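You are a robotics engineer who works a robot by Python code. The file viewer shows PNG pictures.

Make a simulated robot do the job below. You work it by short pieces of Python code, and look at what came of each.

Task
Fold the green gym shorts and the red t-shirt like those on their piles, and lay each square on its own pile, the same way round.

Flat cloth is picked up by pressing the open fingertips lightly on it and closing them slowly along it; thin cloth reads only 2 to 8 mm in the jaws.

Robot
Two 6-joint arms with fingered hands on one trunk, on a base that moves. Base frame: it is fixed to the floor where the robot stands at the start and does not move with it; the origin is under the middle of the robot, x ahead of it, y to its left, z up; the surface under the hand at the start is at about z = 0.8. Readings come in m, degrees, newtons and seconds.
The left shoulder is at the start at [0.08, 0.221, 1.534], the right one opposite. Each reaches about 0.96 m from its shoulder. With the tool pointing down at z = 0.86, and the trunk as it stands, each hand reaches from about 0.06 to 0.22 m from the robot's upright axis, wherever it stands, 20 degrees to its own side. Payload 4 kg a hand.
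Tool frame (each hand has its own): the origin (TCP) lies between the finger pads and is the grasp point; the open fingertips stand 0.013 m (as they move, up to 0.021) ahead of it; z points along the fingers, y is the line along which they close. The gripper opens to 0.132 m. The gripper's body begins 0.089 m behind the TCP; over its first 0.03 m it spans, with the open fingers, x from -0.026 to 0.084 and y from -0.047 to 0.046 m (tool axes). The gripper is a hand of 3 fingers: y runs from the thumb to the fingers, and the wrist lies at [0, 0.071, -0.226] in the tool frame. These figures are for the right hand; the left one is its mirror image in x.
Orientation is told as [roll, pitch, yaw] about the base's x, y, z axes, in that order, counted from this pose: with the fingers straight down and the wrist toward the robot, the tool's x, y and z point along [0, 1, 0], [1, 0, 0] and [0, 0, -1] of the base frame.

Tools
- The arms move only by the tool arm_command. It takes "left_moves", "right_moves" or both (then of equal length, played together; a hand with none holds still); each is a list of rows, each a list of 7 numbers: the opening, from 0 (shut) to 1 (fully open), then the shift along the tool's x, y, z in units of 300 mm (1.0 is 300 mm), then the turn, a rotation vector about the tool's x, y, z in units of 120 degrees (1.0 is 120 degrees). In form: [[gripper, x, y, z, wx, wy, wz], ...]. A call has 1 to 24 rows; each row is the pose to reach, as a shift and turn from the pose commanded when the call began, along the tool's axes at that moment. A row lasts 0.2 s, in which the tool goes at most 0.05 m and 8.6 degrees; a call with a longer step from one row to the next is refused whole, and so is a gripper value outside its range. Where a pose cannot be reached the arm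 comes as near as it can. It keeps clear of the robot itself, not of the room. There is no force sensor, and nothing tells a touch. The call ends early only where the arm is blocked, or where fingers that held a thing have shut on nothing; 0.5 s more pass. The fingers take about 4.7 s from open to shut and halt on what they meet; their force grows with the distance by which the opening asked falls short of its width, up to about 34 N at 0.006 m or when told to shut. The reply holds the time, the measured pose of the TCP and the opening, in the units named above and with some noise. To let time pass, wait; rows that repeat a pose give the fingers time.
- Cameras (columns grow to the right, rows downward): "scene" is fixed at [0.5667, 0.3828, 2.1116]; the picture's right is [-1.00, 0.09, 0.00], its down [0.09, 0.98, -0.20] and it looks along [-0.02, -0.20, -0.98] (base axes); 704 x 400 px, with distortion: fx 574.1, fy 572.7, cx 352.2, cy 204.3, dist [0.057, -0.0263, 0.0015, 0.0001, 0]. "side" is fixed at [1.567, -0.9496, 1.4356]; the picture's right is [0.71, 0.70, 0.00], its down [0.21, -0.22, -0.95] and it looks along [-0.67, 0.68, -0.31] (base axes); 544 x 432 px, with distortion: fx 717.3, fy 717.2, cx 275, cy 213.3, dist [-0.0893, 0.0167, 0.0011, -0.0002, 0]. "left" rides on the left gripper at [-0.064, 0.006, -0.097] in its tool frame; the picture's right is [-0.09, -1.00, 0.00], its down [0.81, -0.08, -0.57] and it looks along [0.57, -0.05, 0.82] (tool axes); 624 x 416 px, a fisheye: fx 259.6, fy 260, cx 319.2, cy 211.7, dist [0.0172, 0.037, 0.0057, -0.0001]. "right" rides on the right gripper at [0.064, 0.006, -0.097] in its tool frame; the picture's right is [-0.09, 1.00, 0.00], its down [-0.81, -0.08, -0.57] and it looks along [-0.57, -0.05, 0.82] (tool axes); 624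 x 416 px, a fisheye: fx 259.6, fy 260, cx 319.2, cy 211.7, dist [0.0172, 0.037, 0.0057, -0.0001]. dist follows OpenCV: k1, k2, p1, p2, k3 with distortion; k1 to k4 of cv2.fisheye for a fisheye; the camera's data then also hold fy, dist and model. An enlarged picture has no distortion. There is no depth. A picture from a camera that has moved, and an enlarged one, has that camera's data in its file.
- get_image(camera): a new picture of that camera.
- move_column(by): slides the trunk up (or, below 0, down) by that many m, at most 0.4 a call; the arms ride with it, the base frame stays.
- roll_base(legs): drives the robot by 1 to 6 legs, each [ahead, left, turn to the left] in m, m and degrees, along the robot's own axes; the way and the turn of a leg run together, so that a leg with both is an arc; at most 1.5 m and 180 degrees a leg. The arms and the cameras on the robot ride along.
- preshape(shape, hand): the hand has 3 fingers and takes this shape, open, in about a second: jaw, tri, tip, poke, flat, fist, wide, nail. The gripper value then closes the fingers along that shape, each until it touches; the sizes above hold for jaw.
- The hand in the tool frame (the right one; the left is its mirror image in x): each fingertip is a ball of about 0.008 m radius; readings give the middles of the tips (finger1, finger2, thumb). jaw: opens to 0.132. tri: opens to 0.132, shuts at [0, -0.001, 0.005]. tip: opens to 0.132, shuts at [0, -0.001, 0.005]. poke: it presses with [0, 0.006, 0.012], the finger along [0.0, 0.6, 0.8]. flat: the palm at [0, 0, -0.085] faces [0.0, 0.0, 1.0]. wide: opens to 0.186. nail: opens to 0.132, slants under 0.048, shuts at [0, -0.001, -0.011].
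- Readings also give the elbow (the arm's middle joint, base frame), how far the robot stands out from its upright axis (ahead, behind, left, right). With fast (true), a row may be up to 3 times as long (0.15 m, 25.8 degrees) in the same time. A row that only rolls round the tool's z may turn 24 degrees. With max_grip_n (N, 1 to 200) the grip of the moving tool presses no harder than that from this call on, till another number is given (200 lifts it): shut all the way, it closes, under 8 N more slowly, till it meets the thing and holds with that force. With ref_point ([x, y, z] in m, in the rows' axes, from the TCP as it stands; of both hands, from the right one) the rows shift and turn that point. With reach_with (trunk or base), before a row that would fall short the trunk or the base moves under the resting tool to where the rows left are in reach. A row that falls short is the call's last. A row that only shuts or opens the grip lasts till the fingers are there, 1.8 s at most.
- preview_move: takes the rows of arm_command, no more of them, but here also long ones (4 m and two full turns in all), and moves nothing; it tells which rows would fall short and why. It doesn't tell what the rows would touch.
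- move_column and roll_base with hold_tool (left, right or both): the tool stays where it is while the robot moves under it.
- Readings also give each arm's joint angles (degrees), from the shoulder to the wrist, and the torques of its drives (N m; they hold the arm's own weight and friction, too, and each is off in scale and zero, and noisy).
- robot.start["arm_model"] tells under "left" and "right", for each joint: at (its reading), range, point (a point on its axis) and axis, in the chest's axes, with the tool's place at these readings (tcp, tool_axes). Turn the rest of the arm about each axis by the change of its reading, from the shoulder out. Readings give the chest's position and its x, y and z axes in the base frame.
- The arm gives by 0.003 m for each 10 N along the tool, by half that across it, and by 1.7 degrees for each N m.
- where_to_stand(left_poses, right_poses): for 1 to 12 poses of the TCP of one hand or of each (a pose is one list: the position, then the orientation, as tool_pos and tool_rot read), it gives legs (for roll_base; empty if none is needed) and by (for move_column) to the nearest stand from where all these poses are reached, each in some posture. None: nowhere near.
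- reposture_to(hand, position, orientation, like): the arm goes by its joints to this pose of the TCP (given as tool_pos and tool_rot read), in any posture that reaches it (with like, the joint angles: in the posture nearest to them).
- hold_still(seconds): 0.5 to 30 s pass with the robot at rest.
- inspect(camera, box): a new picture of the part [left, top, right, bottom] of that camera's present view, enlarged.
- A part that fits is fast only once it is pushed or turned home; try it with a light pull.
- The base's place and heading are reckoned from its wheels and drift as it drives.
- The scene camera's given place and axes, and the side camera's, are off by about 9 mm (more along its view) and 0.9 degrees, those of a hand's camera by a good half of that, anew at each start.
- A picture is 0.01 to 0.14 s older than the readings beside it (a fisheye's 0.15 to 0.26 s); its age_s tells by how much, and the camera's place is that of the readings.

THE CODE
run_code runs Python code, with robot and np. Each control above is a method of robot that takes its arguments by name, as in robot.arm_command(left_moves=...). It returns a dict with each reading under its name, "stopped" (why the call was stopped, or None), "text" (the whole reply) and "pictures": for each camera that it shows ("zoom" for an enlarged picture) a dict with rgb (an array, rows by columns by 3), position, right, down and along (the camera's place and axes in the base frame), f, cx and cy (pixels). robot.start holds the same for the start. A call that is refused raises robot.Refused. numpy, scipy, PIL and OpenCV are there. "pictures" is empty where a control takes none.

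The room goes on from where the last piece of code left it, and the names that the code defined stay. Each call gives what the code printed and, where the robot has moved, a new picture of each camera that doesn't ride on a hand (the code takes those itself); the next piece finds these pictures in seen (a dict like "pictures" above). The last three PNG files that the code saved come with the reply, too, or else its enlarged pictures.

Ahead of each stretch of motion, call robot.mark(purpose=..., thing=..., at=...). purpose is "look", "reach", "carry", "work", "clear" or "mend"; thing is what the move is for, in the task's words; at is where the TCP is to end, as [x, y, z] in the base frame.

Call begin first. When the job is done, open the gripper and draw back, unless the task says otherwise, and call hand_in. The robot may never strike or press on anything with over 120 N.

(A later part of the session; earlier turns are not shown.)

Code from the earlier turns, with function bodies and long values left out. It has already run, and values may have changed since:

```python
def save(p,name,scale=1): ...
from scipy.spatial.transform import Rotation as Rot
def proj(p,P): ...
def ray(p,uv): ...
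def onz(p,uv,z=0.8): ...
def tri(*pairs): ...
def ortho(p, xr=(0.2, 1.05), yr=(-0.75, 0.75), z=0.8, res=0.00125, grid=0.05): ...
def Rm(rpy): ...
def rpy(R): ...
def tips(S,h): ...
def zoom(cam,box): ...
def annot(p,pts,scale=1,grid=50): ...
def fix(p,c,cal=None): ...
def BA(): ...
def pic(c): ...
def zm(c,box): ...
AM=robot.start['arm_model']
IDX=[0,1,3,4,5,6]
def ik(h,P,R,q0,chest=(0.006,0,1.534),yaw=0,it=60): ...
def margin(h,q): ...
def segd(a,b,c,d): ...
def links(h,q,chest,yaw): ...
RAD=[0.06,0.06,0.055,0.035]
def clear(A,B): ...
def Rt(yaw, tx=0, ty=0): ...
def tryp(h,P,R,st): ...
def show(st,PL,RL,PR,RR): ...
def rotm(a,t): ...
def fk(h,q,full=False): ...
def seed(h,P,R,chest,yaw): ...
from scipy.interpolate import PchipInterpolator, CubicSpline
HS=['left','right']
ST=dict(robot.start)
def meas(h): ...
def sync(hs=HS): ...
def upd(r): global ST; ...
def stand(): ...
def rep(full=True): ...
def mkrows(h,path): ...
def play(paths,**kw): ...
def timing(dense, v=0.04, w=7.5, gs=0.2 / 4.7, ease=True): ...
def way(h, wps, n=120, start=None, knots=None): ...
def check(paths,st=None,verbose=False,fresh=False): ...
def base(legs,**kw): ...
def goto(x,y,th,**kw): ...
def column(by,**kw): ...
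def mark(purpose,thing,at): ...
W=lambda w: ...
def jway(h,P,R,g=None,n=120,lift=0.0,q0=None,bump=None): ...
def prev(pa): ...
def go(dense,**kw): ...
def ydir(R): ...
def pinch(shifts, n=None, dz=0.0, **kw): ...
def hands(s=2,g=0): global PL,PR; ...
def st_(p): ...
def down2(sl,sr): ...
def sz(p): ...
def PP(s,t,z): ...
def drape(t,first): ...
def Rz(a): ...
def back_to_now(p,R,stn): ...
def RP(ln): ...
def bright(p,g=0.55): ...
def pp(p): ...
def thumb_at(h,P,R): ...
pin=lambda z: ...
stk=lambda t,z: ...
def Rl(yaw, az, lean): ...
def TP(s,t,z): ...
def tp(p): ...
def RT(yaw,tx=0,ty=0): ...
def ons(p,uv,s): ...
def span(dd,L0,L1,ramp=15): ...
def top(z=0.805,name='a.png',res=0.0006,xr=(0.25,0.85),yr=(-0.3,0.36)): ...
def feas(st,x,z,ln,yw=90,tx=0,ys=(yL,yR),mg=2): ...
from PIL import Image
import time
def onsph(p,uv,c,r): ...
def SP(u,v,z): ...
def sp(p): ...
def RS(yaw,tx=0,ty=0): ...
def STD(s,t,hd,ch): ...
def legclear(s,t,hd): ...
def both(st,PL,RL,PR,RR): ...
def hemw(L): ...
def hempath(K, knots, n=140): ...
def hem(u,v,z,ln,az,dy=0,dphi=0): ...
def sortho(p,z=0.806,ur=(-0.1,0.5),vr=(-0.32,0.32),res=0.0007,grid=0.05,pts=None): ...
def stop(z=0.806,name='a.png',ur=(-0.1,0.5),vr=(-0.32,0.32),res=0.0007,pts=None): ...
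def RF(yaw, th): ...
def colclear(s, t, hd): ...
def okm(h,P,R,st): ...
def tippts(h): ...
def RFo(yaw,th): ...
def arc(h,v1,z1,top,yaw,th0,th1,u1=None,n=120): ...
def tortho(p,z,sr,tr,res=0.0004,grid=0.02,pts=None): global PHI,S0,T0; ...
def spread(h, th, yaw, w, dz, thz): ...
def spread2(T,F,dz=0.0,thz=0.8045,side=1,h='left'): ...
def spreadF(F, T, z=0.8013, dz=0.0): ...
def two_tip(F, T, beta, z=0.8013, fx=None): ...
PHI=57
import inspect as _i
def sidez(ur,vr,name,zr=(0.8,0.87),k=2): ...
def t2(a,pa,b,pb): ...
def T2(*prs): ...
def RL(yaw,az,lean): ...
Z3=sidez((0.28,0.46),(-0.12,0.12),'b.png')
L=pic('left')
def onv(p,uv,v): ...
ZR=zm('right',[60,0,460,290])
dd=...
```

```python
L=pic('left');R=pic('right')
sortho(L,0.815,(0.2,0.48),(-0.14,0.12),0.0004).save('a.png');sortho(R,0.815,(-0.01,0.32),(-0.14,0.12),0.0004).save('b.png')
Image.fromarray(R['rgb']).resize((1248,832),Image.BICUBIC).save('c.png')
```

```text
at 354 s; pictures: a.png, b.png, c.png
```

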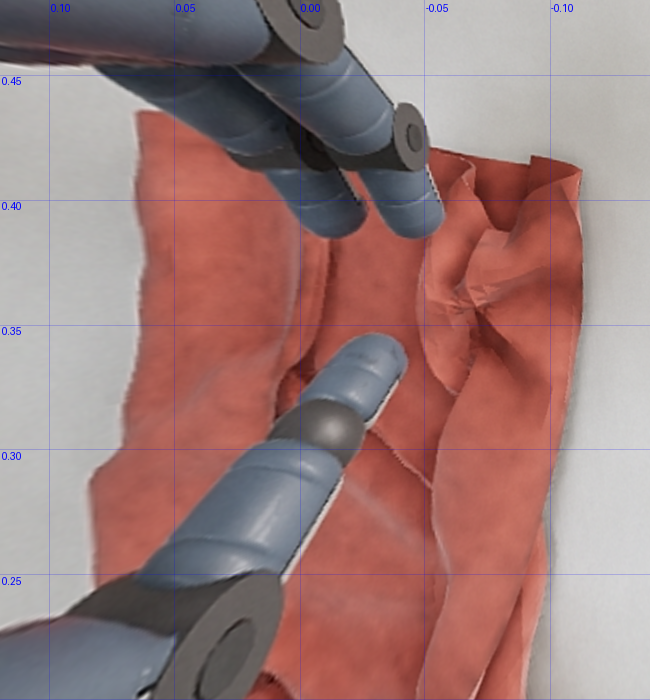

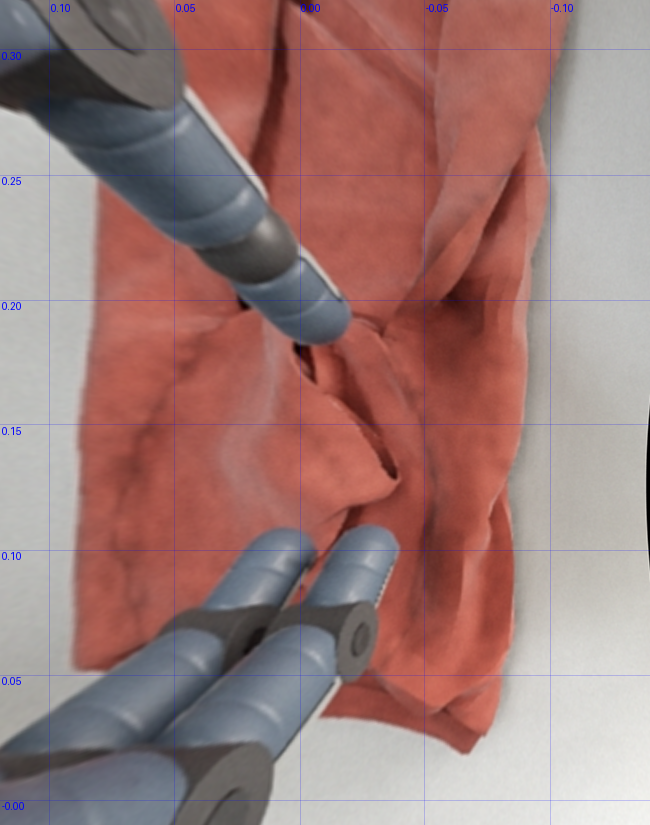

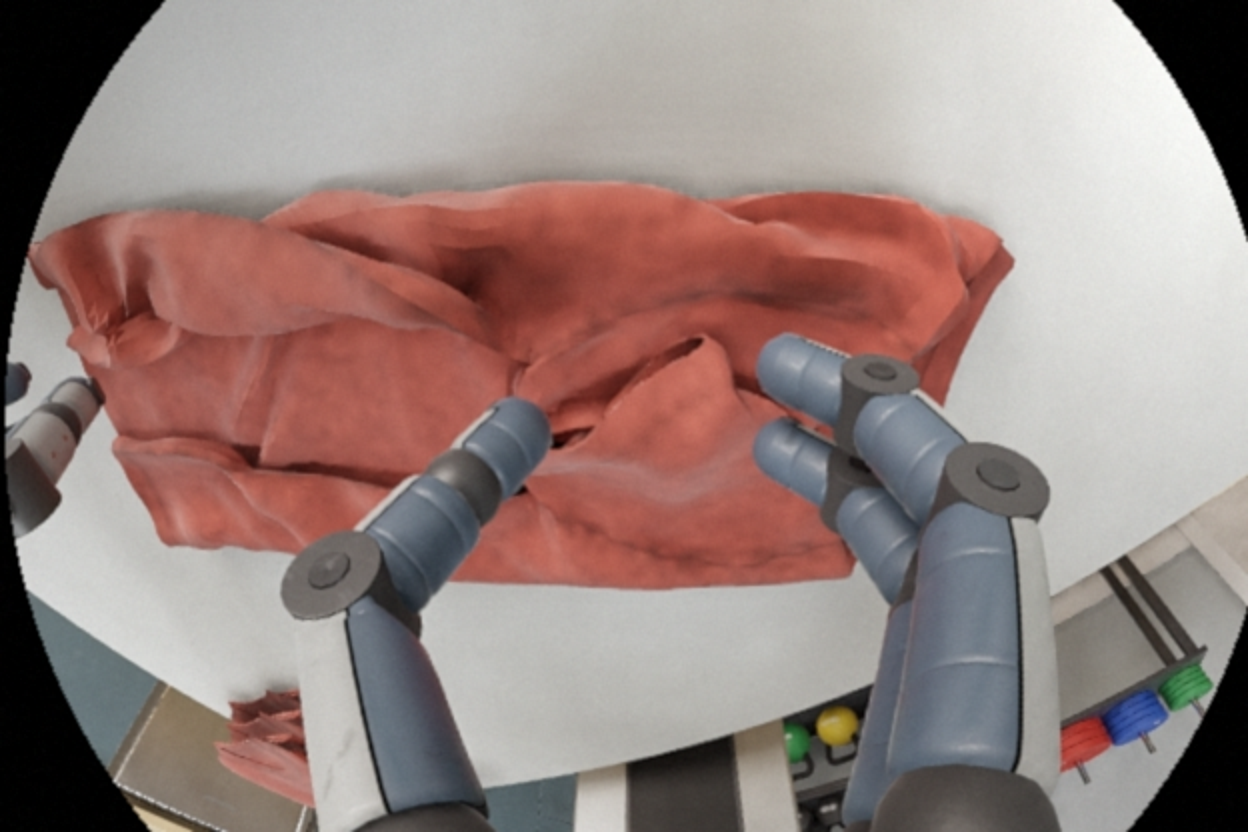

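```python
mark('work','red t-shirt',SP(0.357,-0.072,0.8175))
dd={'left':way('left',[(SP(0.358,-0.072,0.842),RF(0,0),W(0.02)),(SP(0.357,-0.072,0.8175),RF(0,0),W(0.018))]),
    'right':way('right',[(SP(0.152,-0.016,0.846),RF(-172,0),W(0.034)),(SP(0.152,-0.016,0.8205),RF(-172,0),W(0.026))])}
go(dd,v=0.014)
dd={'left':way('left',[(SP(0.357,-0.072,0.817),RF(0,0),W(0.075))]),'right':way('right',[(SP(0.152,-0.016,0.8205),RF(-172,0),W(0.068))])}
go(dd,v=0.014)
dd={'left':way('left',[(SP(0.357,-0.072,0.856),RF(0,0),W(0.072))]),'right':way('right',[(SP(0.152,-0.016,0.86),RF(-172,0),W(0.066))])}
go(dd,v=0.02)
rep()
Z=stop(0.81,'a.png',ur=(-0.02,0.5),vr=(-0.16,0.16),res=0.0006)
Z2=sidez((0.0,0.45),(-0.12,0.12),'b.png')
L=pic('left');sortho(L,0.812,(0.2,0.48),(-0.14,0.12),0.0004).save('c.png')
```

```text
rows 7 clear 0.103 min elbow/wrist z 1.043 {'left': 'err 0.0002 margin 24 jump 3 minz 0.818', 'right': 'err 0.0002 margin 40 jump 3 minz 0.821'}
rows 12 clear 0.103 min elbow/wrist z 1.043 {'left': 'err 0.0002 margin 32 jump 2 minz 0.817', 'right': 'err 0.0001 margin 44 jump 1 minz 0.821'}
rows 2 clear 0.103 min elbow/wrist z 1.062 {'left': 'err 0.0000 margin 26 jump 5 minz 0.837', 'right': 'err 0.0000 margin 38 jump 4 minz 0.840'}
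left [0.6647 0.1123 0.8562] [0.1, -0.2, 63.4] open 0.07 err mm [0.4 0.4 0.2] 0.2deg q [  2  14  68  39 -89  79]
right [ 0.5234 -0.0469  0.8609] [0.0, -0.3, -108.5] open 0.0672 err mm [ 0.7 -0.3  0.9] 0.3deg q [-18   3  83  39 -77 100]
t 363.9 base [0.1009, 0.1422, -20.6] chest [0.1071, 0.1413, 1.521]
at 364 s; pictures: scene, side, a.png, b.png, c.png
```

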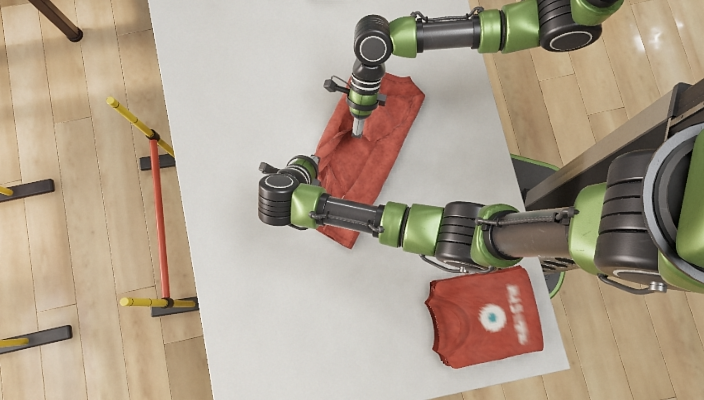

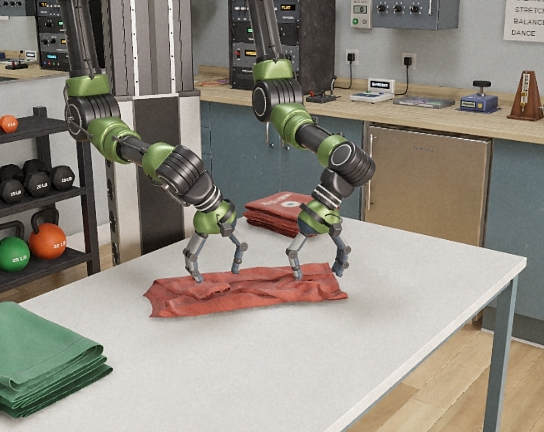

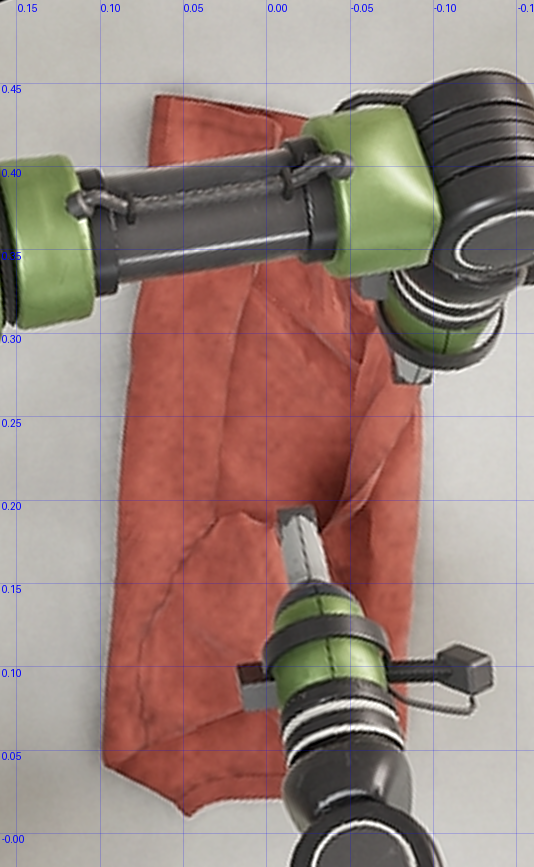

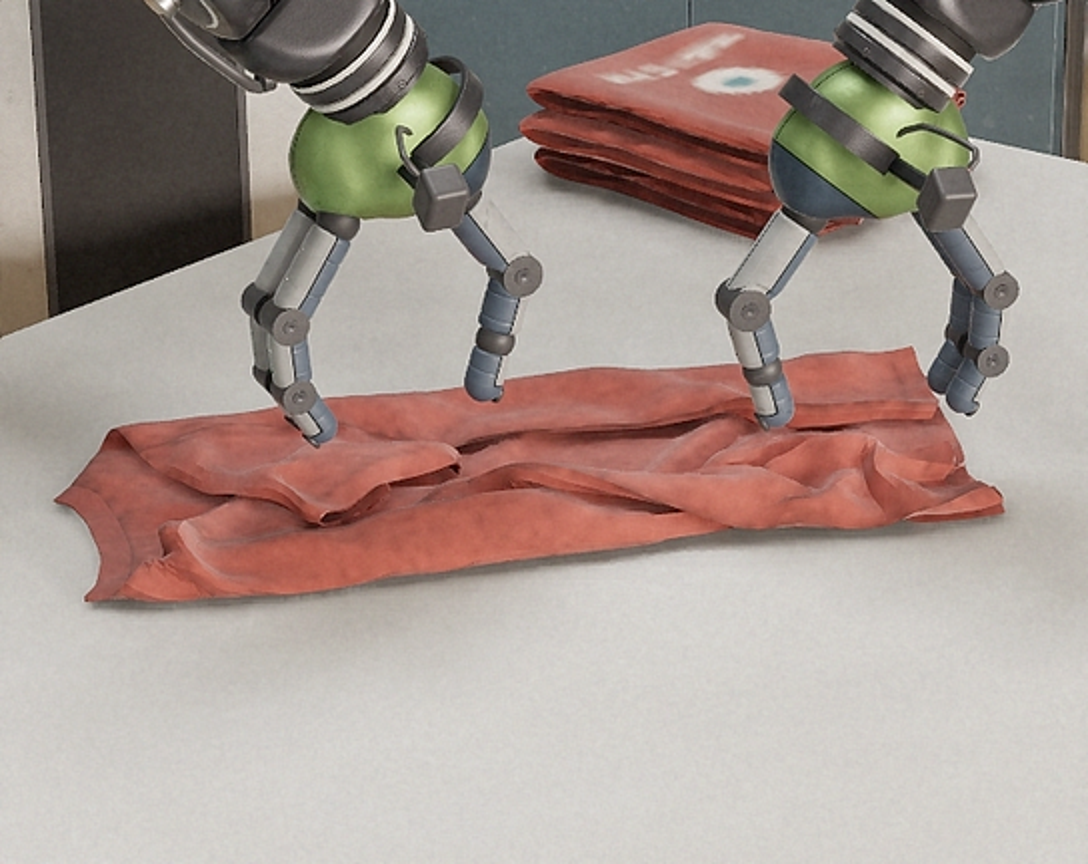

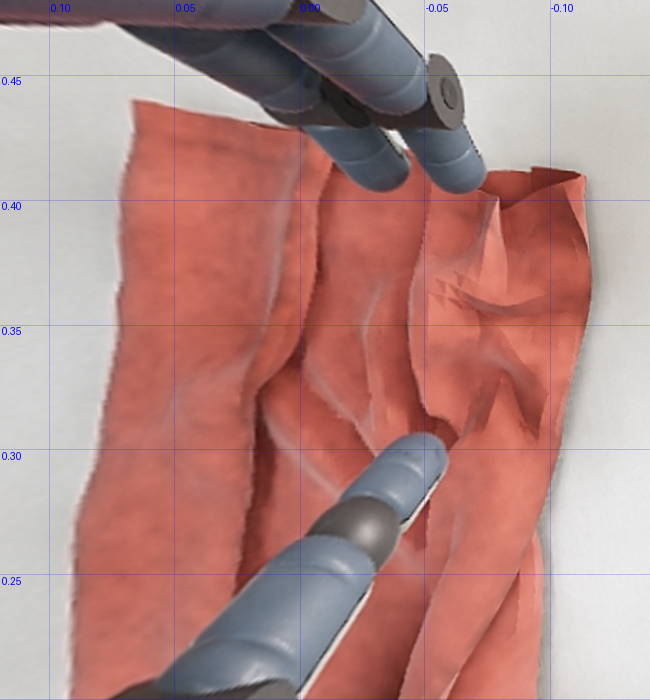

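```python
am=robot.start['arm_model'];print({h:[j['range'] for j in (am[h]['joints'] if 'joints' in am[h] else [])] for h in HS})
p=pic('side');cs=proj(p,np.array([TP(s,t,z) for s in(0.23,0.49) for t in(0.28,0.49) for z in (0.8,0.87)]));b=[cs[:,0].min(),cs[:,1].min(),cs[:,0].max(),cs[:,1].max()]
Zp=zm('side',b);Image.fromarray(bright(Zp,0.9)['rgb'].astype(np.uint8)).resize((1088,864),Image.BICUBIC).save('b.png')
Zs=zm('scene',[410,255,560,380]);tortho(bright(Zs,0.9),0.853,(0.2,0.52),(0.24,0.53)).save('a.png')
ZL=zm('left',[150,200,300,320]);Image.fromarray(L['rgb']).resize((1248,832),Image.BICUBIC).save('c.png')
```

```text
{'left': [], 'right': []}
at 364 s; pictures: b.png, a.png, c.png
```

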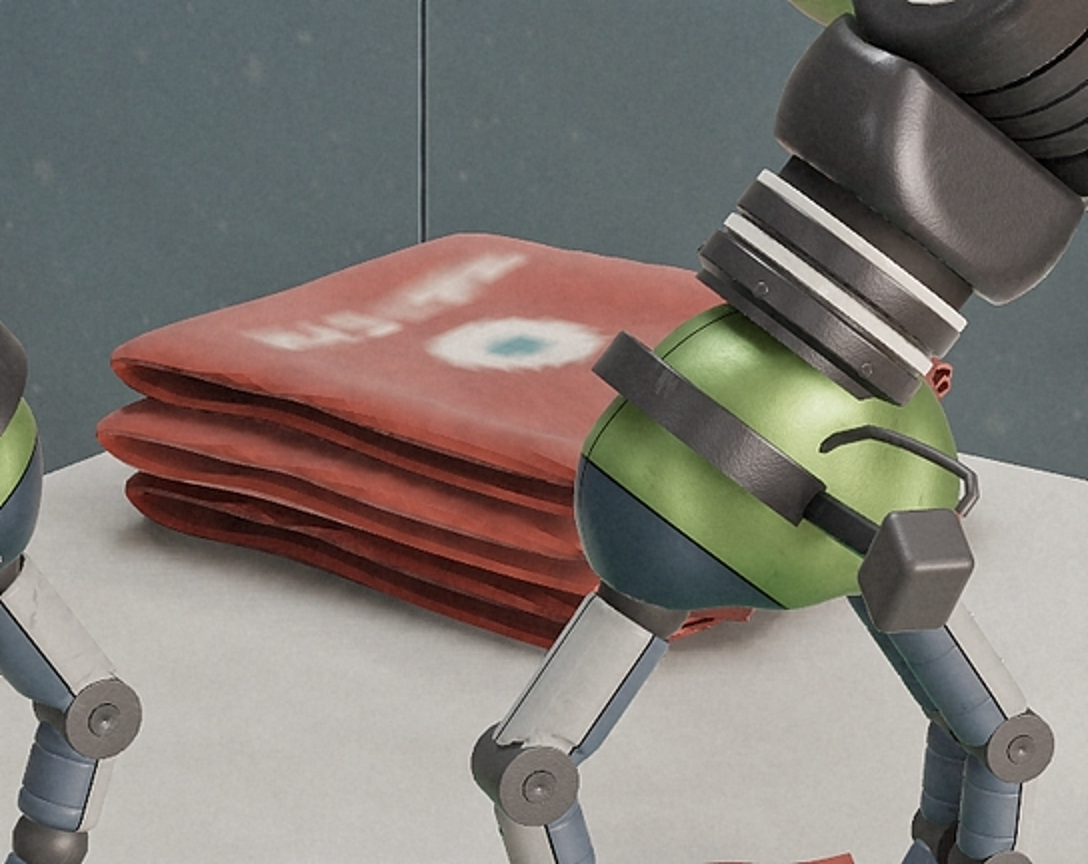

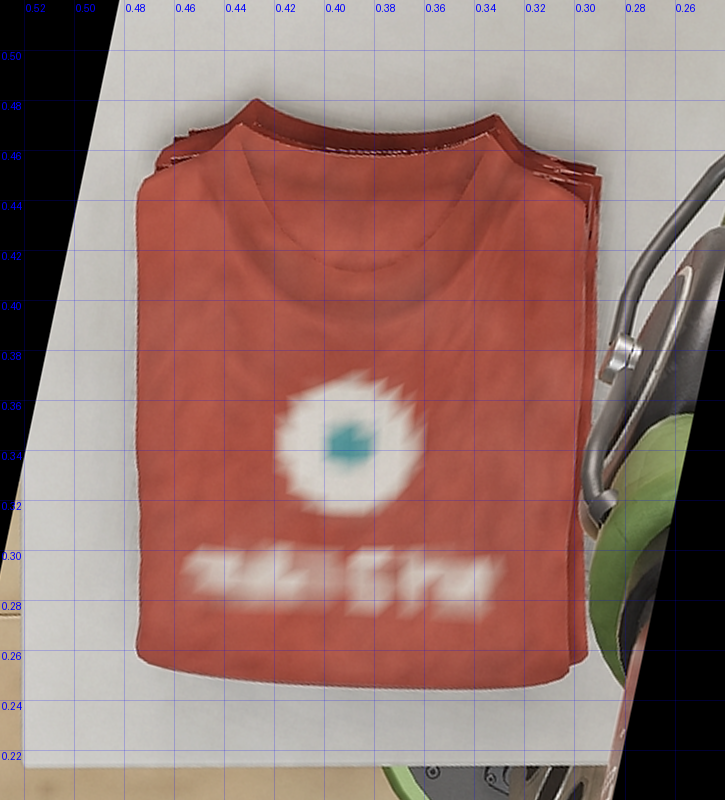

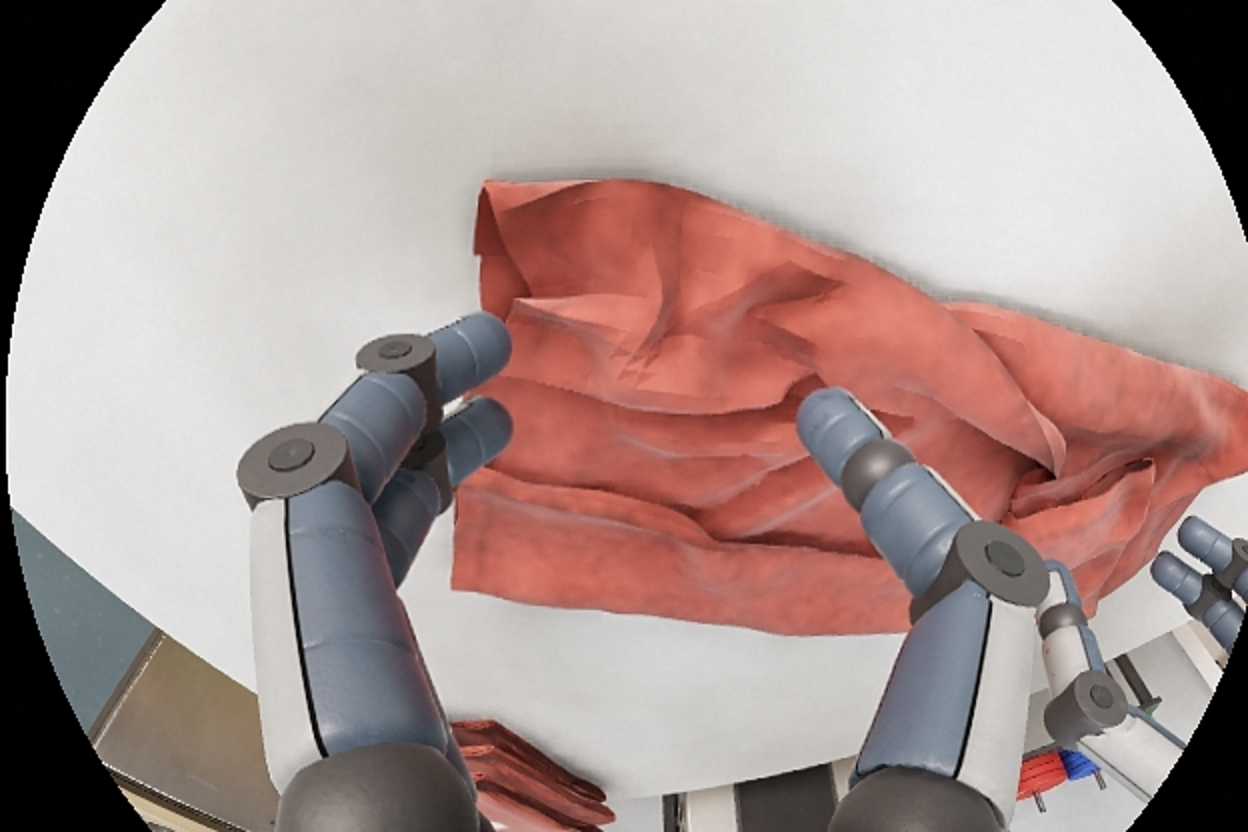

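```python
print(AM['left']['range'],RAD)
AX=-4.0
def SQ(a,b_,z):
    c,s=np.cos(np.radians(AX)),np.sin(np.radians(AX));return SP(0.0+a*c-b_*s,0.008+a*s+b_*c,z)
def RQ(sg,roll,al,fw=0):
    # sg +1: left (B) side; roll -90 (thumb outside) .. +90 (thumb inside); al: lean inward; fw: lean forward
    Rr=RL(AX+sg*roll,AX-sg*90,al);a=np.radians(6.5+PHI+AX)
    return Rot.from_rotvec(np.radians(fw)*np.array([np.sin(a),-np.cos(a),0])).as_matrix()@Rr
KEY=[(0.06,0.818,-90,22),(0.11,0.93,-55,30),(0.25,0.98,0,30),(0.38,0.92,55,30),(0.43,0.84,90,25)]
def score(st,keys=KEY):
    out=[]
    for a,z,ro,al in keys:
        m,c=both(st,SQ(a,0.078,z),RQ(1,ro,al),SQ(a,-0.078,z),RQ(-1,ro,al));out.append((m,c))
        if m<0: break
    return out
res=[];t0=time.time()
for s in (0.06,0.1,0.14):
  for t in (-0.4,-0.34,-0.28,-0.22,-0.16):
    for hd in (20,30,40,50,60):
      if legclear(s,t,hd)<0.02 or colclear(s,t,hd)<0.01: continue
      for ch in (1.3,1.38,1.46):
        o=score(STD(s,t,hd,ch));res.append((sum(a[0]>=0 for a in o),round(min(a[0] for a in o if a[0]>=0) if o[0][0]>=0 else -1),round(min([a[1] for a in o if a[0]>=0] or [0]),3),s,t,hd,ch))
res.sort(reverse=True);print(time.time()-t0);[print(r) for r in res[:25]]
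```

```text
[[-107.0, 107.0], [-66.0, 124.0], [0.0, 0.0], [2.0, 147.0], [-164.0, 164.0], [-115.0, 115.0], [-172.0, 172.0]] [0.06, 0.06, 0.055, 0.035]
4.767607927322388
(np.int64(1), 17, np.float64(0.071), 0.06, -0.4, 60, 1.46)
(np.int64(1), 14, np.float64(0.074), 0.14, -0.4, 20, 1.46)
(np.int64(1), 14, np.float64(0.072), 0.06, -0.4, 50, 1.46)
(np.int64(1), 14, np.float64(0.063), 0.06, -0.34, 60, 1.46)
(np.int64(1), 13, np.float64(0.074), 0.14, -0.4, 30, 1.46)
(np.int64(1), 13, np.float64(0.074), 0.1, -0.4, 50, 1.46)
(np.int64(1), 13, np.float64(0.074), 0.1, -0.4, 20, 1.46)
(np.int64(1), 13, np.float64(0.047), 0.06, -0.28, 60, 1.46)
(np.int64(1), 12, np.float64(0.074), 0.14, -0.34, 20, 1.46)
(np.int64(1), 12, np.float64(0.074), 0.14, -0.4, 40, 1.46)
(np.int64(1), 12, np.float64(0.074), 0.1, -0.4, 40, 1.46)
(np.int64(1), 12, np.float64(0.074), 0.1, -0.4, 30, 1.46)
(np.int64(1), 12, np.float64(0.074), 0.06, -0.4, 20, 1.46)
(np.int64(1), 12, np.float64(0.073), 0.06, -0.4, 40, 1.46)
(np.int64(1), 12, np.float64(0.068), 0.1, -0.34, 60, 1.46)
(np.int64(1), 12, np.float64(0.068), 0.06, -0.34, 50, 1.46)
(np.int64(1), 12, np.float64(0.02), 0.06, -0.22, 60, 1.46)
(np.int64(1), 12, np.float64(-0.018), 0.06, -0.16, 60, 1.46)
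(np.int64(1), 11, np.float64(0.074), 0.06, -0.4, 30, 1.46)
(np.int64(1), 11, np.float64(0.071), 0.1, -0.34, 50, 1.46)
(np.int64(1), 11, np.float64(0.053), 0.1, -0.28, 60, 1.46)
(np.int64(1), 10, np.float64(0.074), 0.14, -0.34, 40, 1.46)
(np.int64(1), 10, np.float64(0.074), 0.14, -0.34, 30, 1.46)
(np.int64(1), 10, np.float64(0.073), 0.1, -0.34, 20, 1.46)
(np.int64(1), 10, np.float64(0.072), 0.1, -0.34, 40, 1.46)
at 364 s; pictures: none, as the robot has not moved
```

```python
for s,t,hd in [(0.06,-0.4,45),(0.12,-0.34,35),(0.14,-0.28,30),(0.14,-0.2,30),(0.14,-0.2,45),(0.14,-0.1,30),(0.14,-0.1,15)]:
  for ch in (1.35,1.45,1.52,1.585):
    st=STD(s,t,hd,ch);row=[]
    for a,z,ro,al in KEY:
        l=tryp('left',SQ(a,0.078,z),RQ(1,ro,al),st);r=tryp('right',SQ(a,-0.078,z),RQ(-1,ro,al),st)
        f=lambda h,x:('%3d'%min(margin(h,x[0]),x[0][3]-15)) if x[1]<1.5e-3 else ' j%d'%(1+np.argmin(np.minimum(x[0]-np.array(AM[h]['range'])[:,0],np.array(AM[h]['range'])[:,1]-x[0])[IDX]))
        row.append(f('left',l)+f('right',r)+' c%5.2f'%clear(l[2],r[2]))
    print(s,t,hd,ch,'%.2f %.2f'%(legclear(s,t,hd),colclear(s,t,hd)),' | '.join(row))
```

```text
0.06 -0.4 45 1.35 0.08 0.09  j5  8 c 0.07 |  j5 j5 c 0.07 |  j5 j5 c 0.11 |  j5 j5 c 0.09 |  j3 j3 c 0.09
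0.06 -0.4 45 1.45 0.08 0.09  11 24 c 0.07 |  j5 j5 c 0.07 |  j5 j5 c 0.09 |  j3 j5 c 0.10 |  j3 j3 c 0.11
0.06 -0.4 45 1.52 0.08 0.09  23 35 c 0.07 |  j5  0 c 0.09 |   1 j5 c 0.09 |  j3 j3 c 0.10 |  j3 j3 c 0.13
0.06 -0.4 45 1.585 0.08 0.09  36 47 c 0.07 |  11 11 c 0.09 |  j3 j5 c 0.09 |  j3 j3 c 0.11 |  j3 j3 c 0.15
0.12 -0.34 35 1.35 0.11 0.06  j5  7 c 0.06 |  j5 j5 c 0.07 |  j5 j5 c 0.11 |   8 j5 c 0.08 |  35 j3 c 0.09
0.12 -0.34 35 1.45 0.11 0.06   8 23 c 0.07 |  j5 j5 c 0.06 |  j5 j5 c 0.09 |  14 j5 c 0.10 |   2 j3 c 0.11
0.12 -0.34 35 1.52 0.11 0.06  19 34 c 0.07 |  j5 j5 c 0.08 |  j5 j5 c 0.08 |  16 j5 c 0.11 |  j3 j3 c 0.12
0.12 -0.34 35 1.585 0.11 0.06  30 45 c 0.07 |   7  8 c 0.09 |  j5 j3 c 0.08 |  j5 j3 c 0.10 |  j3 j3 c 0.13
0.14 -0.28 30 1.35 0.16 0.05  j5  9 c 0.05 |  j5 j5 c 0.07 |  j5 j5 c 0.15 |   8 j5 c 0.08 |  33 j5 c 0.09
0.14 -0.28 30 1.45 0.16 0.05   6 25 c 0.07 |  j5 j5 c 0.07 |  j5 j5 c 0.12 |  14 j5 c 0.09 |  41 j3 c 0.10
0.14 -0.28 30 1.52 0.16 0.05  17 36 c 0.07 |  j5 j5 c 0.09 |  j5 j5 c 0.10 |  19 j5 c 0.10 |  15 j3 c 0.11
0.14 -0.28 30 1.585 0.16 0.05  29 47 c 0.07 |  10  8 c 0.09 |  j5 j5 c 0.09 |  24 j5 c 0.11 |  j3 j3 c 0.12
0.14 -0.2 30 1.35 0.23 0.05  j5 14 c 0.04 |  j5 j5 c 0.07 |  j5 j5 c 0.22 |  14 j5 c 0.12 |  39 -2 c 0.09
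0.14 -0.2 30 1.45 0.23 0.05   4 30 c 0.06 |  j5 j5 c 0.09 |  j5 j5 c 0.19 |  20 j3 c 0.09 |  47 j5 c 0.08
0.14 -0.2 30 1.52 0.23 0.05  16 41 c 0.06 |   3 j5 c 0.09 |  j5 j5 c 0.16 |  25 j5 c 0.08 |  36 j3 c 0.09
0.14 -0.2 30 1.585 0.23 0.05  27 50 c 0.06 |  14  9 c 0.09 |   6 j5 c 0.12 |  30 j5 c 0.09 |  j3 j3 c 0.10
0.14 -0.2 45 1.35 0.17 0.01  j5 13 c 0.04 |  j5 j5 c 0.06 |  j5 j5 c 0.21 |  16 j5 c 0.13 |  42  4 c 0.09
0.14 -0.2 45 1.45 0.17 0.01   4 29 c 0.05 |  j5 j5 c 0.08 |  j5 j5 c 0.19 |  23 j5 c 0.12 |  38 j3 c 0.09
0.14 -0.2 45 1.52 0.17 0.01  16 39 c 0.05 |   2  0 c 0.09 |   0 j5 c 0.18 |  28 -2 c 0.09 |   0 j5 c 0.08
0.14 -0.2 45 1.585 0.17 0.01  28 43 c 0.05 |  12 11 c 0.09 |   7 j5 c 0.14 |  18 j5 c 0.08 |  j3 j3 c 0.09
0.14 -0.1 30 1.35 0.21 0.05  j5 15 c 0.02 |  j5 j5 c 0.03 |  j5 j5 c 0.19 |  23 j5 c 0.16 |  48  0 c 0.09
0.14 -0.1 30 1.45 0.21 0.05   4 31 c 0.02 |  j5 j5 c 0.08 |   2 j5 c 0.14 |  30 j5 c 0.13 |  57 j5 c 0.08
0.14 -0.1 30 1.52 0.21 0.05  16 39 c 0.02 |   9  3 c 0.09 |  10 j5 c 0.15 |  35 j3 c 0.09 |  47 j5 c 0.08
0.14 -0.1 30 1.585 0.21 0.05  28 42 c 0.03 |  19 14 c 0.09 |  17 j5 c 0.15 |  40 j5 c 0.08 |  22 j5 c 0.09
0.14 -0.1 15 1.35 0.27 0.08  j5 18 c 0.03 |  j5 j5 c 0.05 |  j5 j5 c 0.20 |  21 j5 c 0.14 |  39 j5 c 0.08
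0.14 -0.1 15 1.45 0.27 0.08   4 34 c 0.03 |   1 j5 c 0.10 |   2 j5 c 0.15 |  28 j5 c 0.08 |  54 j5 c 0.08
0.14 -0.1 15 1.52 0.27 0.08  16 45 c 0.03 |  12  2 c 0.09 |  10 j5 c 0.16 |  32 j5 c 0.08 |  59 j5 c 0.09
0.14 -0.1 15 1.585 0.27 0.08  27 50 c 0.04 |  22 12 c 0.09 |  17 j5 c 0.12 |  37 j5 c 0.08 |  40 j3 c 0.10
at 364 s; pictures: none, as the robot has not moved
```

```python
KEY2=[(0.06,0.818,-90,20,(0,)),(0.11,0.92,-55,25,(0,15,30)),(0.25,0.97,0,25,(15,30,45)),(0.38,0.91,55,20,(15,30,45)),(0.43,0.84,90,15,(0,15,30))]
def table(sts,keys):
  for s,t,hd,ch in sts:
    st=STD(s,t,hd,ch);row=[]
    for a,z,ro,al,fws in keys:
        o=[];Lk=[]
        for h,sg in (('left',1),('right',-1)):
            best=None
            for fw in fws:
                m,Ln=okm(h,SQ(a,sg*0.078,z),RQ(sg,ro,al,fw),st)
                if best is None or (m>best[0] and best[0]<6): best=(m,fw,Ln)
            o.append('%3d/%2d'%best[:2]);Lk.append(best[2])
        row.append(' '.join(o)+' c%5.2f'%clear(*Lk))
    print(s,t,hd,ch,'%.2f'%(colclear(s,t,hd)),' | '.join(row))
table([(s,t,hd,ch) for s,t,hd in [(0.14,-0.3,40),(0.14,-0.25,30),(0.14,-0.25,42),(0.14,-0.2,30),(0.14,-0.2,42),(0.14,-0.14,30),(0.14,-0.14,42)] for ch in (1.42,1.47,1.52)],KEY2)
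```

```text
0.14 -0.3 40 1.42 0.03   0/ 0  20/ 0 c 0.06 |   0/30  14/30 c 0.09 |  11/45  -1/15 c 0.17 |  20/15   6/30 c 0.09 |  37/ 0  12/15 c 0.09
0.14 -0.3 40 1.47 0.03   8/ 0  28/ 0 c 0.06 |   8/30  23/30 c 0.09 |  20/45   4/45 c 0.09 |  25/15   8/15 c 0.09 |  20/ 0   7/30 c 0.09
0.14 -0.3 40 1.52 0.03  16/ 0  35/ 0 c 0.06 |   6/15  12/15 c 0.09 |  12/30  12/45 c 0.09 |  30/15  19/30 c 0.09 |  20/15  -1/ 0 c 0.10
0.14 -0.25 30 1.42 0.05  -1/ 0  22/ 0 c 0.05 |  -1/ 0  14/30 c 0.04 |  14/45  -1/15 c 0.17 |  20/15  13/45 c 0.09 |  40/ 0  28/30 c 0.09
0.14 -0.25 30 1.47 0.05   6/ 0  30/ 0 c 0.05 |   6/30  23/30 c 0.09 |   8/30   3/45 c 0.09 |  25/15   7/15 c 0.09 |  46/ 0  -1/ 0 c 0.09
0.14 -0.25 30 1.52 0.05  14/ 0  37/ 0 c 0.05 |   7/15  13/15 c 0.09 |  15/30  11/45 c 0.09 |  30/15  19/30 c 0.09 |  31/ 0  -1/ 0 c 0.10
0.14 -0.25 42 1.42 0.02  -1/ 0  25/ 0 c 0.05 |  -1/ 0  12/30 c 0.04 |  13/45  -1/15 c 0.17 |  23/15   9/45 c 0.09 |  44/ 0  23/15 c 0.09
0.14 -0.25 42 1.47 0.02   6/ 0  32/ 0 c 0.05 |   6/30   7/15 c 0.09 |   7/30   1/45 c 0.09 |  28/15   6/30 c 0.09 |  30/ 0  14/15 c 0.09
0.14 -0.25 42 1.52 0.02  15/ 0  40/ 0 c 0.05 |   6/15  15/15 c 0.09 |  15/30   9/45 c 0.09 |  33/15   8/15 c 0.09 |  29/15  -1/ 0 c 0.09
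0.14 -0.2 30 1.42 0.05  -1/ 0  26/ 0 c 0.05 |  -1/ 0  15/30 c 0.03 |  15/45  -1/15 c 0.16 |  24/15   8/45 c 0.09 |  43/ 0  23/15 c 0.09
0.14 -0.2 30 1.47 0.05   5/ 0  34/ 0 c 0.05 |   3/30   7/15 c 0.08 |  11/30   0/45 c 0.09 |  29/15  13/45 c 0.09 |  49/ 0  22/30 c 0.09
0.14 -0.2 30 1.52 0.05  14/ 0  41/ 0 c 0.05 |   7/15  15/15 c 0.09 |   7/15   8/45 c 0.09 |  35/15   9/15 c 0.09 |  40/ 0  -1/ 0 c 0.09
0.14 -0.2 42 1.42 0.02  -1/ 0  25/ 0 c 0.04 |  -1/ 0  10/30 c 0.04 |  14/45  -1/15 c 0.14 |  26/15   4/45 c 0.09 |  47/ 0  15/ 0 c 0.09
0.14 -0.2 42 1.47 0.02   5/ 0  34/ 0 c 0.04 |   4/30  10/15 c 0.06 |  10/30  -1/15 c 0.15 |  31/15   9/45 c 0.09 |  39/ 0  23/15 c 0.09
0.14 -0.2 42 1.52 0.02  14/ 0  40/ 0 c 0.04 |   6/15  18/15 c 0.09 |   7/15   7/45 c 0.09 |  37/15   7/30 c 0.09 |  21/ 0  20/30 c 0.09
0.14 -0.14 30 1.42 0.05  -1/ 0  26/ 0 c 0.03 |  -1/ 0  13/30 c 0.04 |   6/30  -1/15 c 0.13 |  30/15   2/45 c 0.09 |  48/ 0  15/ 0 c 0.09
0.14 -0.14 30 1.47 0.05   5/ 0  35/ 0 c 0.03 |   1/30  10/15 c 0.04 |  15/30  -1/15 c 0.14 |  35/15   7/45 c 0.09 |  53/ 0  23/15 c 0.09
0.14 -0.14 30 1.52 0.05  13/ 0  42/ 0 c 0.03 |   7/15  18/15 c 0.07 |  12/15   6/45 c 0.09 |  41/15   6/30 c 0.09 |  47/ 0   9/30 c 0.09
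0.14 -0.14 42 1.42 0.02  -1/ 0  23/ 0 c 0.01 |  -1/ 0  10/30 c 0.04 |   6/30  -1/15 c 0.12 |  31/15  -1/15 c 0.13 |  50/ 0   7/ 0 c 0.09
0.14 -0.14 42 1.47 0.02   5/ 0  32/ 0 c 0.01 |   2/30  13/15 c 0.01 |  14/30  -1/15 c 0.12 |  36/15   3/45 c 0.09 |  47/ 0  15/ 0 c 0.09
0.14 -0.14 42 1.52 0.02  14/ 0  37/ 0 c 0.02 |   7/15   7/ 0 c 0.04 |  12/15   4/45 c 0.09 |  42/15   9/45 c 0.09 |  32/ 0  22/15 c 0.09
at 364 s; pictures: none, as the robot has not moved
```

```python
def foldpath(sg,keys,n=100,g=0.0):
    K=np.array(keys,float);u=np.linspace(0,len(K)-1,n);V=PchipInterpolator(np.arange(len(K)),K)(u)
    return [(SQ(a,b_,z),RQ(sg,ro,al,fw),g) for a,b_,z,ro,al,fw in V]
KL=[(0.06,0.075,0.818,-90,22,0),(0.075,0.075,0.87,-80,22,10),(0.13,0.075,0.92,-45,20,25),(0.24,0.075,0.945,0,20,28),(0.35,0.075,0.915,50,22,20),(0.41,0.075,0.87,80,22,14),(0.43,0.075,0.842,90,22,10)]
KR=[(0.06,-0.075,0.818,-90,22,0),(0.075,-0.075,0.87,-80,22,10),(0.13,-0.075,0.92,-45,15,22),(0.24,-0.075,0.945,0,5,32),(0.35,-0.075,0.915,50,8,26),(0.41,-0.075,0.87,80,12,20),(0.43,-0.075,0.842,90,14,16)]
pa=timing({'left':foldpath(1,KL),'right':foldpath(-1,KR)},v=0.03)
for s,t,hd,ch in [(0.135,-0.22,38,1.48),(0.135,-0.22,38,1.52),(0.135,-0.19,38,1.5),(0.135,-0.19,38,1.52),(0.135,-0.19,30,1.5),(0.135,-0.17,35,1.52),(0.135,-0.25,38,1.5),(0.135,-0.17,35,1.55)]:
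    st=STD(s,t,hd,ch);print(s,t,hd,ch,'%.3f'%colclear(s,t,hd),end=' ');check(pa,st,fresh=True)
check(pa,STD(0.135,-0.19,38,1.52),fresh=True,verbose=True)
```

```text
0.135 -0.22 38 1.48 0.035 rows 28 clear 0.051 min elbow/wrist z 1.022 {'left': 'err 0.0001 margin 0 jump 7 minz 0.832', 'right': 'err 0.0195 margin 0 jump 10 minz 0.832'}
0.135 -0.22 38 1.52 0.035 rows 28 clear 0.051 min elbow/wrist z 1.022 {'left': 'err 0.0000 margin 7 jump 7 minz 0.832', 'right': 'err 0.0234 margin 4 jump 21 minz 0.832'}
0.135 -0.19 38 1.5 0.035 rows 28 clear 0.041 min elbow/wrist z 1.022 {'left': 'err 0.0000 margin 3 jump 7 minz 0.832', 'right': 'err 0.0055 margin 0 jump 10 minz 0.832'}
0.135 -0.19 38 1.52 0.035 rows 28 clear 0.042 min elbow/wrist z 1.022 {'left': 'err 0.0000 margin 6 jump 7 minz 0.832', 'right': 'err 0.0073 margin 2 jump 15 minz 0.832'}
0.135 -0.19 30 1.5 0.054 rows 28 clear 0.047 min elbow/wrist z 1.022 {'left': 'err 0.0000 margin 3 jump 7 minz 0.832', 'right': 'err 0.0188 margin 0 jump 28 minz 0.832'}
0.135 -0.17 35 1.52 0.042 rows 28 clear 0.036 min elbow/wrist z 1.022 {'left': 'err 0.0000 margin 6 jump 7 minz 0.832', 'right': 'err 0.0070 margin 2 jump 16 minz 0.832'}
0.135 -0.25 38 1.5 0.035 rows 28 clear 0.057 min elbow/wrist z 1.022 {'left': 'err 0.0000 margin 4 jump 7 minz 0.832', 'right': 'err 0.0237 margin 1 jump 21 minz 0.832'}
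0.135 -0.17 35 1.55 0.042 rows 28 clear 0.037 min elbow/wrist z 1.022 {'left': 'err 0.0000 margin 11 jump 7 minz 0.832', 'right': 'err 0.0287 margin 7 jump 28 minz 0.832'}
0 left [ 0.4   -0.081  0.832] [ -64   -4   88   -5 -101  -10] 0.000
0 right [ 0.529 -0.157  0.832] [  14  -25  105  -16  -70 -114] 0.000
1 left [ 0.405 -0.073  0.86 ] [ -65   -5   93   -6 -105   -4] 0.000
1 right [ 0.534 -0.149  0.86 ] [  15  -27  111  -14  -73 -110] 0.000
2 left [ 0.41  -0.064  0.88 ] [ -65   -6   97   -6 -108    3] 0.000
2 right [ 0.539 -0.14   0.88 ] [  15  -27  114  -14  -76 -103] 0.000
3 left [ 0.416 -0.054  0.893] [ -65   -6   99   -5 -109   10] 0.000
3 right [ 0.545 -0.13   0.893] [ 13 -27 116 -15 -81 -95] 0.000
4 left [ 0.421 -0.045  0.903] [ -64   -6  101   -4 -109   16] 0.000
4 right [ 0.551 -0.121  0.903] [ 11 -26 117 -16 -86 -87] 0.000
5 left [ 0.427 -0.034  0.912] [ -62   -6  102   -3 -108   22] 0.000
5 right [ 0.557 -0.111  0.912] [  9 -24 118 -16 -90 -79] 0.000
6 left [ 0.434 -0.023  0.919] [ -60   -6  103    0 -107   26] 0.000
6 right [ 0.563 -0.1    0.919] [  8 -23 118 -15 -94 -71] 0.000
7 left [ 0.441 -0.011  0.925] [ -57   -7  104    2 -106   29] 0.000
7 right [ 0.571 -0.087  0.925] [  7 -21 117 -14 -98 -63] 0.000
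8 left [0.45  0.004 0.931] [ -53   -6  105    5 -104   32] 0.000
8 right [ 0.579 -0.073  0.931] [   5  -19  117  -13 -101  -55] 0.000
9 left [0.459 0.019 0.936] [ -50   -6  106    8 -103   35] 0.000
9 right [ 0.588 -0.057  0.936] [   4  -17  116  -11 -104  -47] 0.000
10 left [0.468 0.035 0.94 ] [ -46   -6  106   12 -101   37] 0.000
10 right [ 0.597 -0.041  0.94 ] [   3  -15  115   -8 -106  -39] 0.000
11 left [0.477 0.051 0.943] [-42  -5 105  15 -99  40] 0.000
11 right [ 0.607 -0.026  0.943] [   3  -13  113   -5 -108  -31] 0.000
12 left [0.486 0.066 0.945] [-39  -5 105  19 -97  43] 0.000
12 right [ 0.616 -0.01   0.945] [   3  -10  111   -1 -109  -24] 0.000
13 left [0.495 0.081 0.945] [-36  -4 103  22 -94  45] 0.000
13 right [0.624 0.004 0.945] [   3   -7  108    4 -111  -17] 0.000
14 left [0.503 0.094 0.943] [-33  -3 102  26 -92  48] 0.000
14 right [0.632 0.018 0.943] [   4   -4  105    8 -112  -11] 0.000
15 left [0.511 0.107 0.94 ] [-30  -2 100  30 -89  50] 0.000
15 right [0.64  0.031 0.94 ] [   4   -1  101   13 -113   -5] 0.000
16 left [0.518 0.12  0.936] [-27  -1  97  35 -87  52] 0.000
16 right [0.648 0.044 0.936] [   5    1   97   17 -113    2] 0.000
17 left [0.526 0.133 0.931] [-24   0  94  39 -84  54] 0.000
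17 right [0.655 0.057 0.931] [   5    4   93   22 -112    8] 0.000
18 left [0.533 0.145 0.926] [-22   2  91  43 -82  57] 0.000
18 right [0.662 0.069 0.926] [   6    7   88   26 -111   13] 0.000
19 left [0.54  0.157 0.92 ] [-20   3  88  46 -79  59] 0.000
19 right [0.67  0.081 0.92 ] [   6    9   84   30 -109   19] 0.000
20 left [0.547 0.169 0.914] [-18   4  85  50 -76  62] 0.000
20 right [0.677 0.093 0.914] [   6   12   79   34 -107   24] 0.000
21 left [0.554 0.181 0.907] [-17   6  81  53 -72  65] 0.000
21 right [0.684 0.105 0.907] [   7   14   73   38 -104   29] 0.000
22 left [0.561 0.193 0.898] [-15   7  77  56 -69  67] 0.000
22 right [0.69  0.116 0.898] [   7   17   67   41 -101   33] 0.000
23 left [0.568 0.204 0.887] [-14   9  72  59 -65  70] 0.000
23 right [0.697 0.128 0.887] [  7  20  60  45 -97  37] 0.000
24 left [0.574 0.215 0.875] [-13  11  67  62 -61  72] 0.000
24 right [0.704 0.139 0.875] [  7  24  51  48 -93  39] 0.000
25 left [0.581 0.226 0.861] [-13  14  61  66 -57  73] 0.000
25 right [0.71  0.15  0.861] [  7  30  40  51 -88  41] 0.000
26 left [0.585 0.234 0.85 ] [-12  16  55  69 -54  74] 0.000
26 right [0.715 0.158 0.85 ] [  7  37  24  54 -82  39] 0.000
27 left [0.587 0.237 0.842] [-12  18  51  70 -53  73] 0.000
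27 right [0.716 0.161 0.842] [  7  40  17  55 -80  38] 0.007
rows 28 clear 0.042 min elbow/wrist z 1.022 {'left': 'err 0.0000 margin 6 jump 7 minz 0.832', 'right': 'err 0.0073 margin 2 jump 15 minz 0.832'}
at 364 s; pictures: none, as the robot has not moved
```

```python
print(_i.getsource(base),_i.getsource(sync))
DS=STD(0.135,-0.2,38,1.521)
def rel2now(P,Rr,st):
    bx,by,bt=ST['robot x, y, heading'];Rd=Rz(bt-st[2]);return Rd@(np.array(P)-[st[0],st[1],0])+[bx,by,0],Rd@Rr
PRE={'right':(SQ(0.055,-0.085,0.905),RQ(-1,-90,14)),'left':(SQ(0.055,0.115,0.905),RQ(1,-90,16))}
print(both(DS,*PRE['left'],*PRE['right']))
dd={h:jway(h,*rel2now(*PRE[h],DS),g=W(0.04),lift=0.03) for h in HS}
pa=timing(dd);check(pa);print(prev(pa))
for h in HS: print(h,[tuple(tp(a[0]).round(2)) for a in pa[h][::3]])
```

```text
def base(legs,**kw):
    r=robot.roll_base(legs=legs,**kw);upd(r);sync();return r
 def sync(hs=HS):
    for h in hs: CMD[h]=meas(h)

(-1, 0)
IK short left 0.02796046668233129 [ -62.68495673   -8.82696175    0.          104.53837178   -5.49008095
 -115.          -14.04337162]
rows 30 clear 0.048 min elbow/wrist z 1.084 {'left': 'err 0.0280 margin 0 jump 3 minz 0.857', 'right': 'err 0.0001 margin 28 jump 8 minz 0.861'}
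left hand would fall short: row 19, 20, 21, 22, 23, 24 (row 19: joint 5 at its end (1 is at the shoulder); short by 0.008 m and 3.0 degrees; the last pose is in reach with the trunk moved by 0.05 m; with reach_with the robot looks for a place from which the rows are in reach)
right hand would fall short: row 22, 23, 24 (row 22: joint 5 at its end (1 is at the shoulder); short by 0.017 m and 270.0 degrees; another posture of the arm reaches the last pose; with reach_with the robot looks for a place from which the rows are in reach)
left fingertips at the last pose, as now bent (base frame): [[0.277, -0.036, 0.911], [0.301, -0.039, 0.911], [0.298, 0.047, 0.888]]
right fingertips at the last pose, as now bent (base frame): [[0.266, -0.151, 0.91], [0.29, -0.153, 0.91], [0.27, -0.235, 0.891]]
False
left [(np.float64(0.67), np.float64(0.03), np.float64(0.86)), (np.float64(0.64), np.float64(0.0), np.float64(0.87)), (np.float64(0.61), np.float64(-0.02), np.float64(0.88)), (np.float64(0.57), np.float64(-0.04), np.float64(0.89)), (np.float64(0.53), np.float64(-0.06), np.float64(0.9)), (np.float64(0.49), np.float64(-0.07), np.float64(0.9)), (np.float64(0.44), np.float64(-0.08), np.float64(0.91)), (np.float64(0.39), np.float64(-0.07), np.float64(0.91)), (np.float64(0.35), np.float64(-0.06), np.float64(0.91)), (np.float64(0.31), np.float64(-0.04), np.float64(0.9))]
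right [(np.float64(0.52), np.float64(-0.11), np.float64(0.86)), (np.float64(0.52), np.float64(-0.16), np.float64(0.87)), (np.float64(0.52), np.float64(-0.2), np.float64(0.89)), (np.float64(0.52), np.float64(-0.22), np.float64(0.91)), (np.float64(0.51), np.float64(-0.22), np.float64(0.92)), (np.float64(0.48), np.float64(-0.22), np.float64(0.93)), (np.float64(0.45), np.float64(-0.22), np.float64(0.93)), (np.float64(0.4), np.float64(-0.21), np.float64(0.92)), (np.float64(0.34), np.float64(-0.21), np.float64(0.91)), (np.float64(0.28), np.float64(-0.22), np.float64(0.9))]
at 364 s; pictures: scene, side
```

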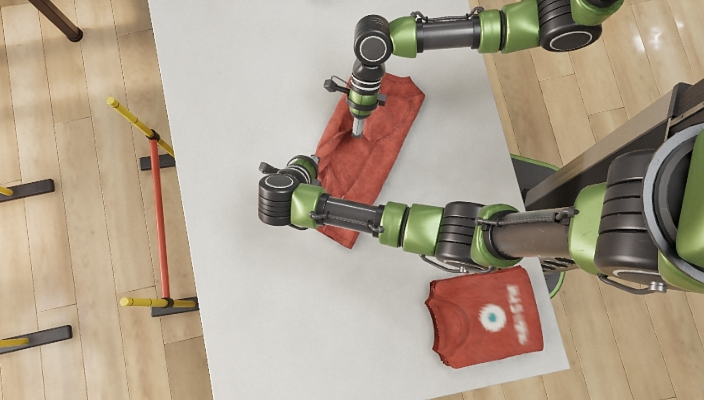

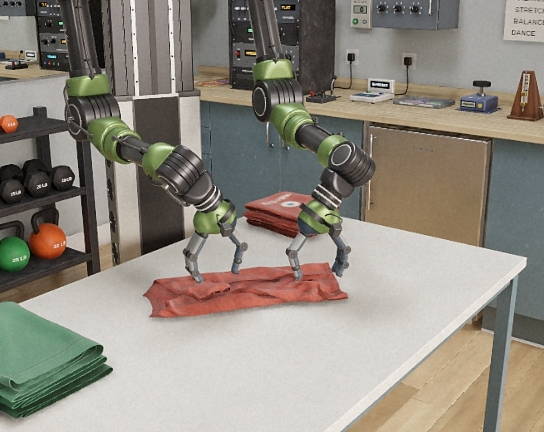

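```python
PRE={'left':(SQ(0.058,0.085,0.878),RQ(1,-90,8,4)),'right':(SQ(0.058,-0.11,0.88),RQ(-1,-90,20))}
print(both(DS,*PRE['left'],*PRE['right']))
dd={h:jway(h,*rel2now(*PRE[h],DS),g=W(0.04),lift=0.035) for h in HS}
pa=timing(dd);check(pa)
half={h:pa[h][:len(pa[h])//2] for h in HS};okp=prev(half) and prev({'left':pa['left']});print(okp)
# where the hands pass while the base drives
bx,by,bt=ST['robot x, y, heading']
for k in (0,.25,.5,.75,1):
    st=(bx+(DS[0]-bx)*k,by+(DS[1]-by)*k,bt+(DS[2]-bt)*k)
    print(k,[tp(Rz(st[2]-DS[2])@(PRE[h][0]-[DS[0],DS[1],0])+[st[0],st[1],0]).round(2) for h in HS])
```

```text
(-1, 0)
IK short left 0.043824984441260234 [ -66.66936481    0.50698648    0.           89.94417799   -8.92809479
 -115.           -9.80843062]
rows 30 clear 0.013 min elbow/wrist z 1.084 {'left': 'err 0.0438 margin 0 jump 3 minz 0.857', 'right': 'err 0.0001 margin 32 jump 8 minz 0.861'}
left hand would fall short: row 10, 11, 12, 13, 14, 15, 16, 17, 18, 19, 20, 21, 22, 23, 24 (row 10: the arm would meet the other arm; short by 0.005 m and 2.0 degrees; no clear posture reaches the last pose from here; it does with the base -0.141 m ahead and -0.141 to the left; it does with the tool turned by [-12.0, -9.0, 1.0] degrees about the base axes; with reach_with the robot looks for a place from which the rows are in reach)
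left fingertips at the last pose, as now bent (base frame): [[0.277, -0.066, 0.877], [0.301, -0.069, 0.879], [0.299, 0.019, 0.867]]
False
0 [array([ 0.29, -0.06,  0.88]), array([ 0.25, -0.25,  0.88])]
0.25 [array([ 0.34, -0.08,  0.88]), array([ 0.35, -0.28,  0.88])]
0.5 [array([ 0.37, -0.1 ,  0.88]), array([ 0.44, -0.28,  0.88])]
0.75 [array([ 0.39, -0.11,  0.88]), array([ 0.5 , -0.27,  0.88])]
1 [array([ 0.38, -0.12,  0.88]), array([ 0.53, -0.24,  0.88])]
at 364 s; pictures: scene, side
```

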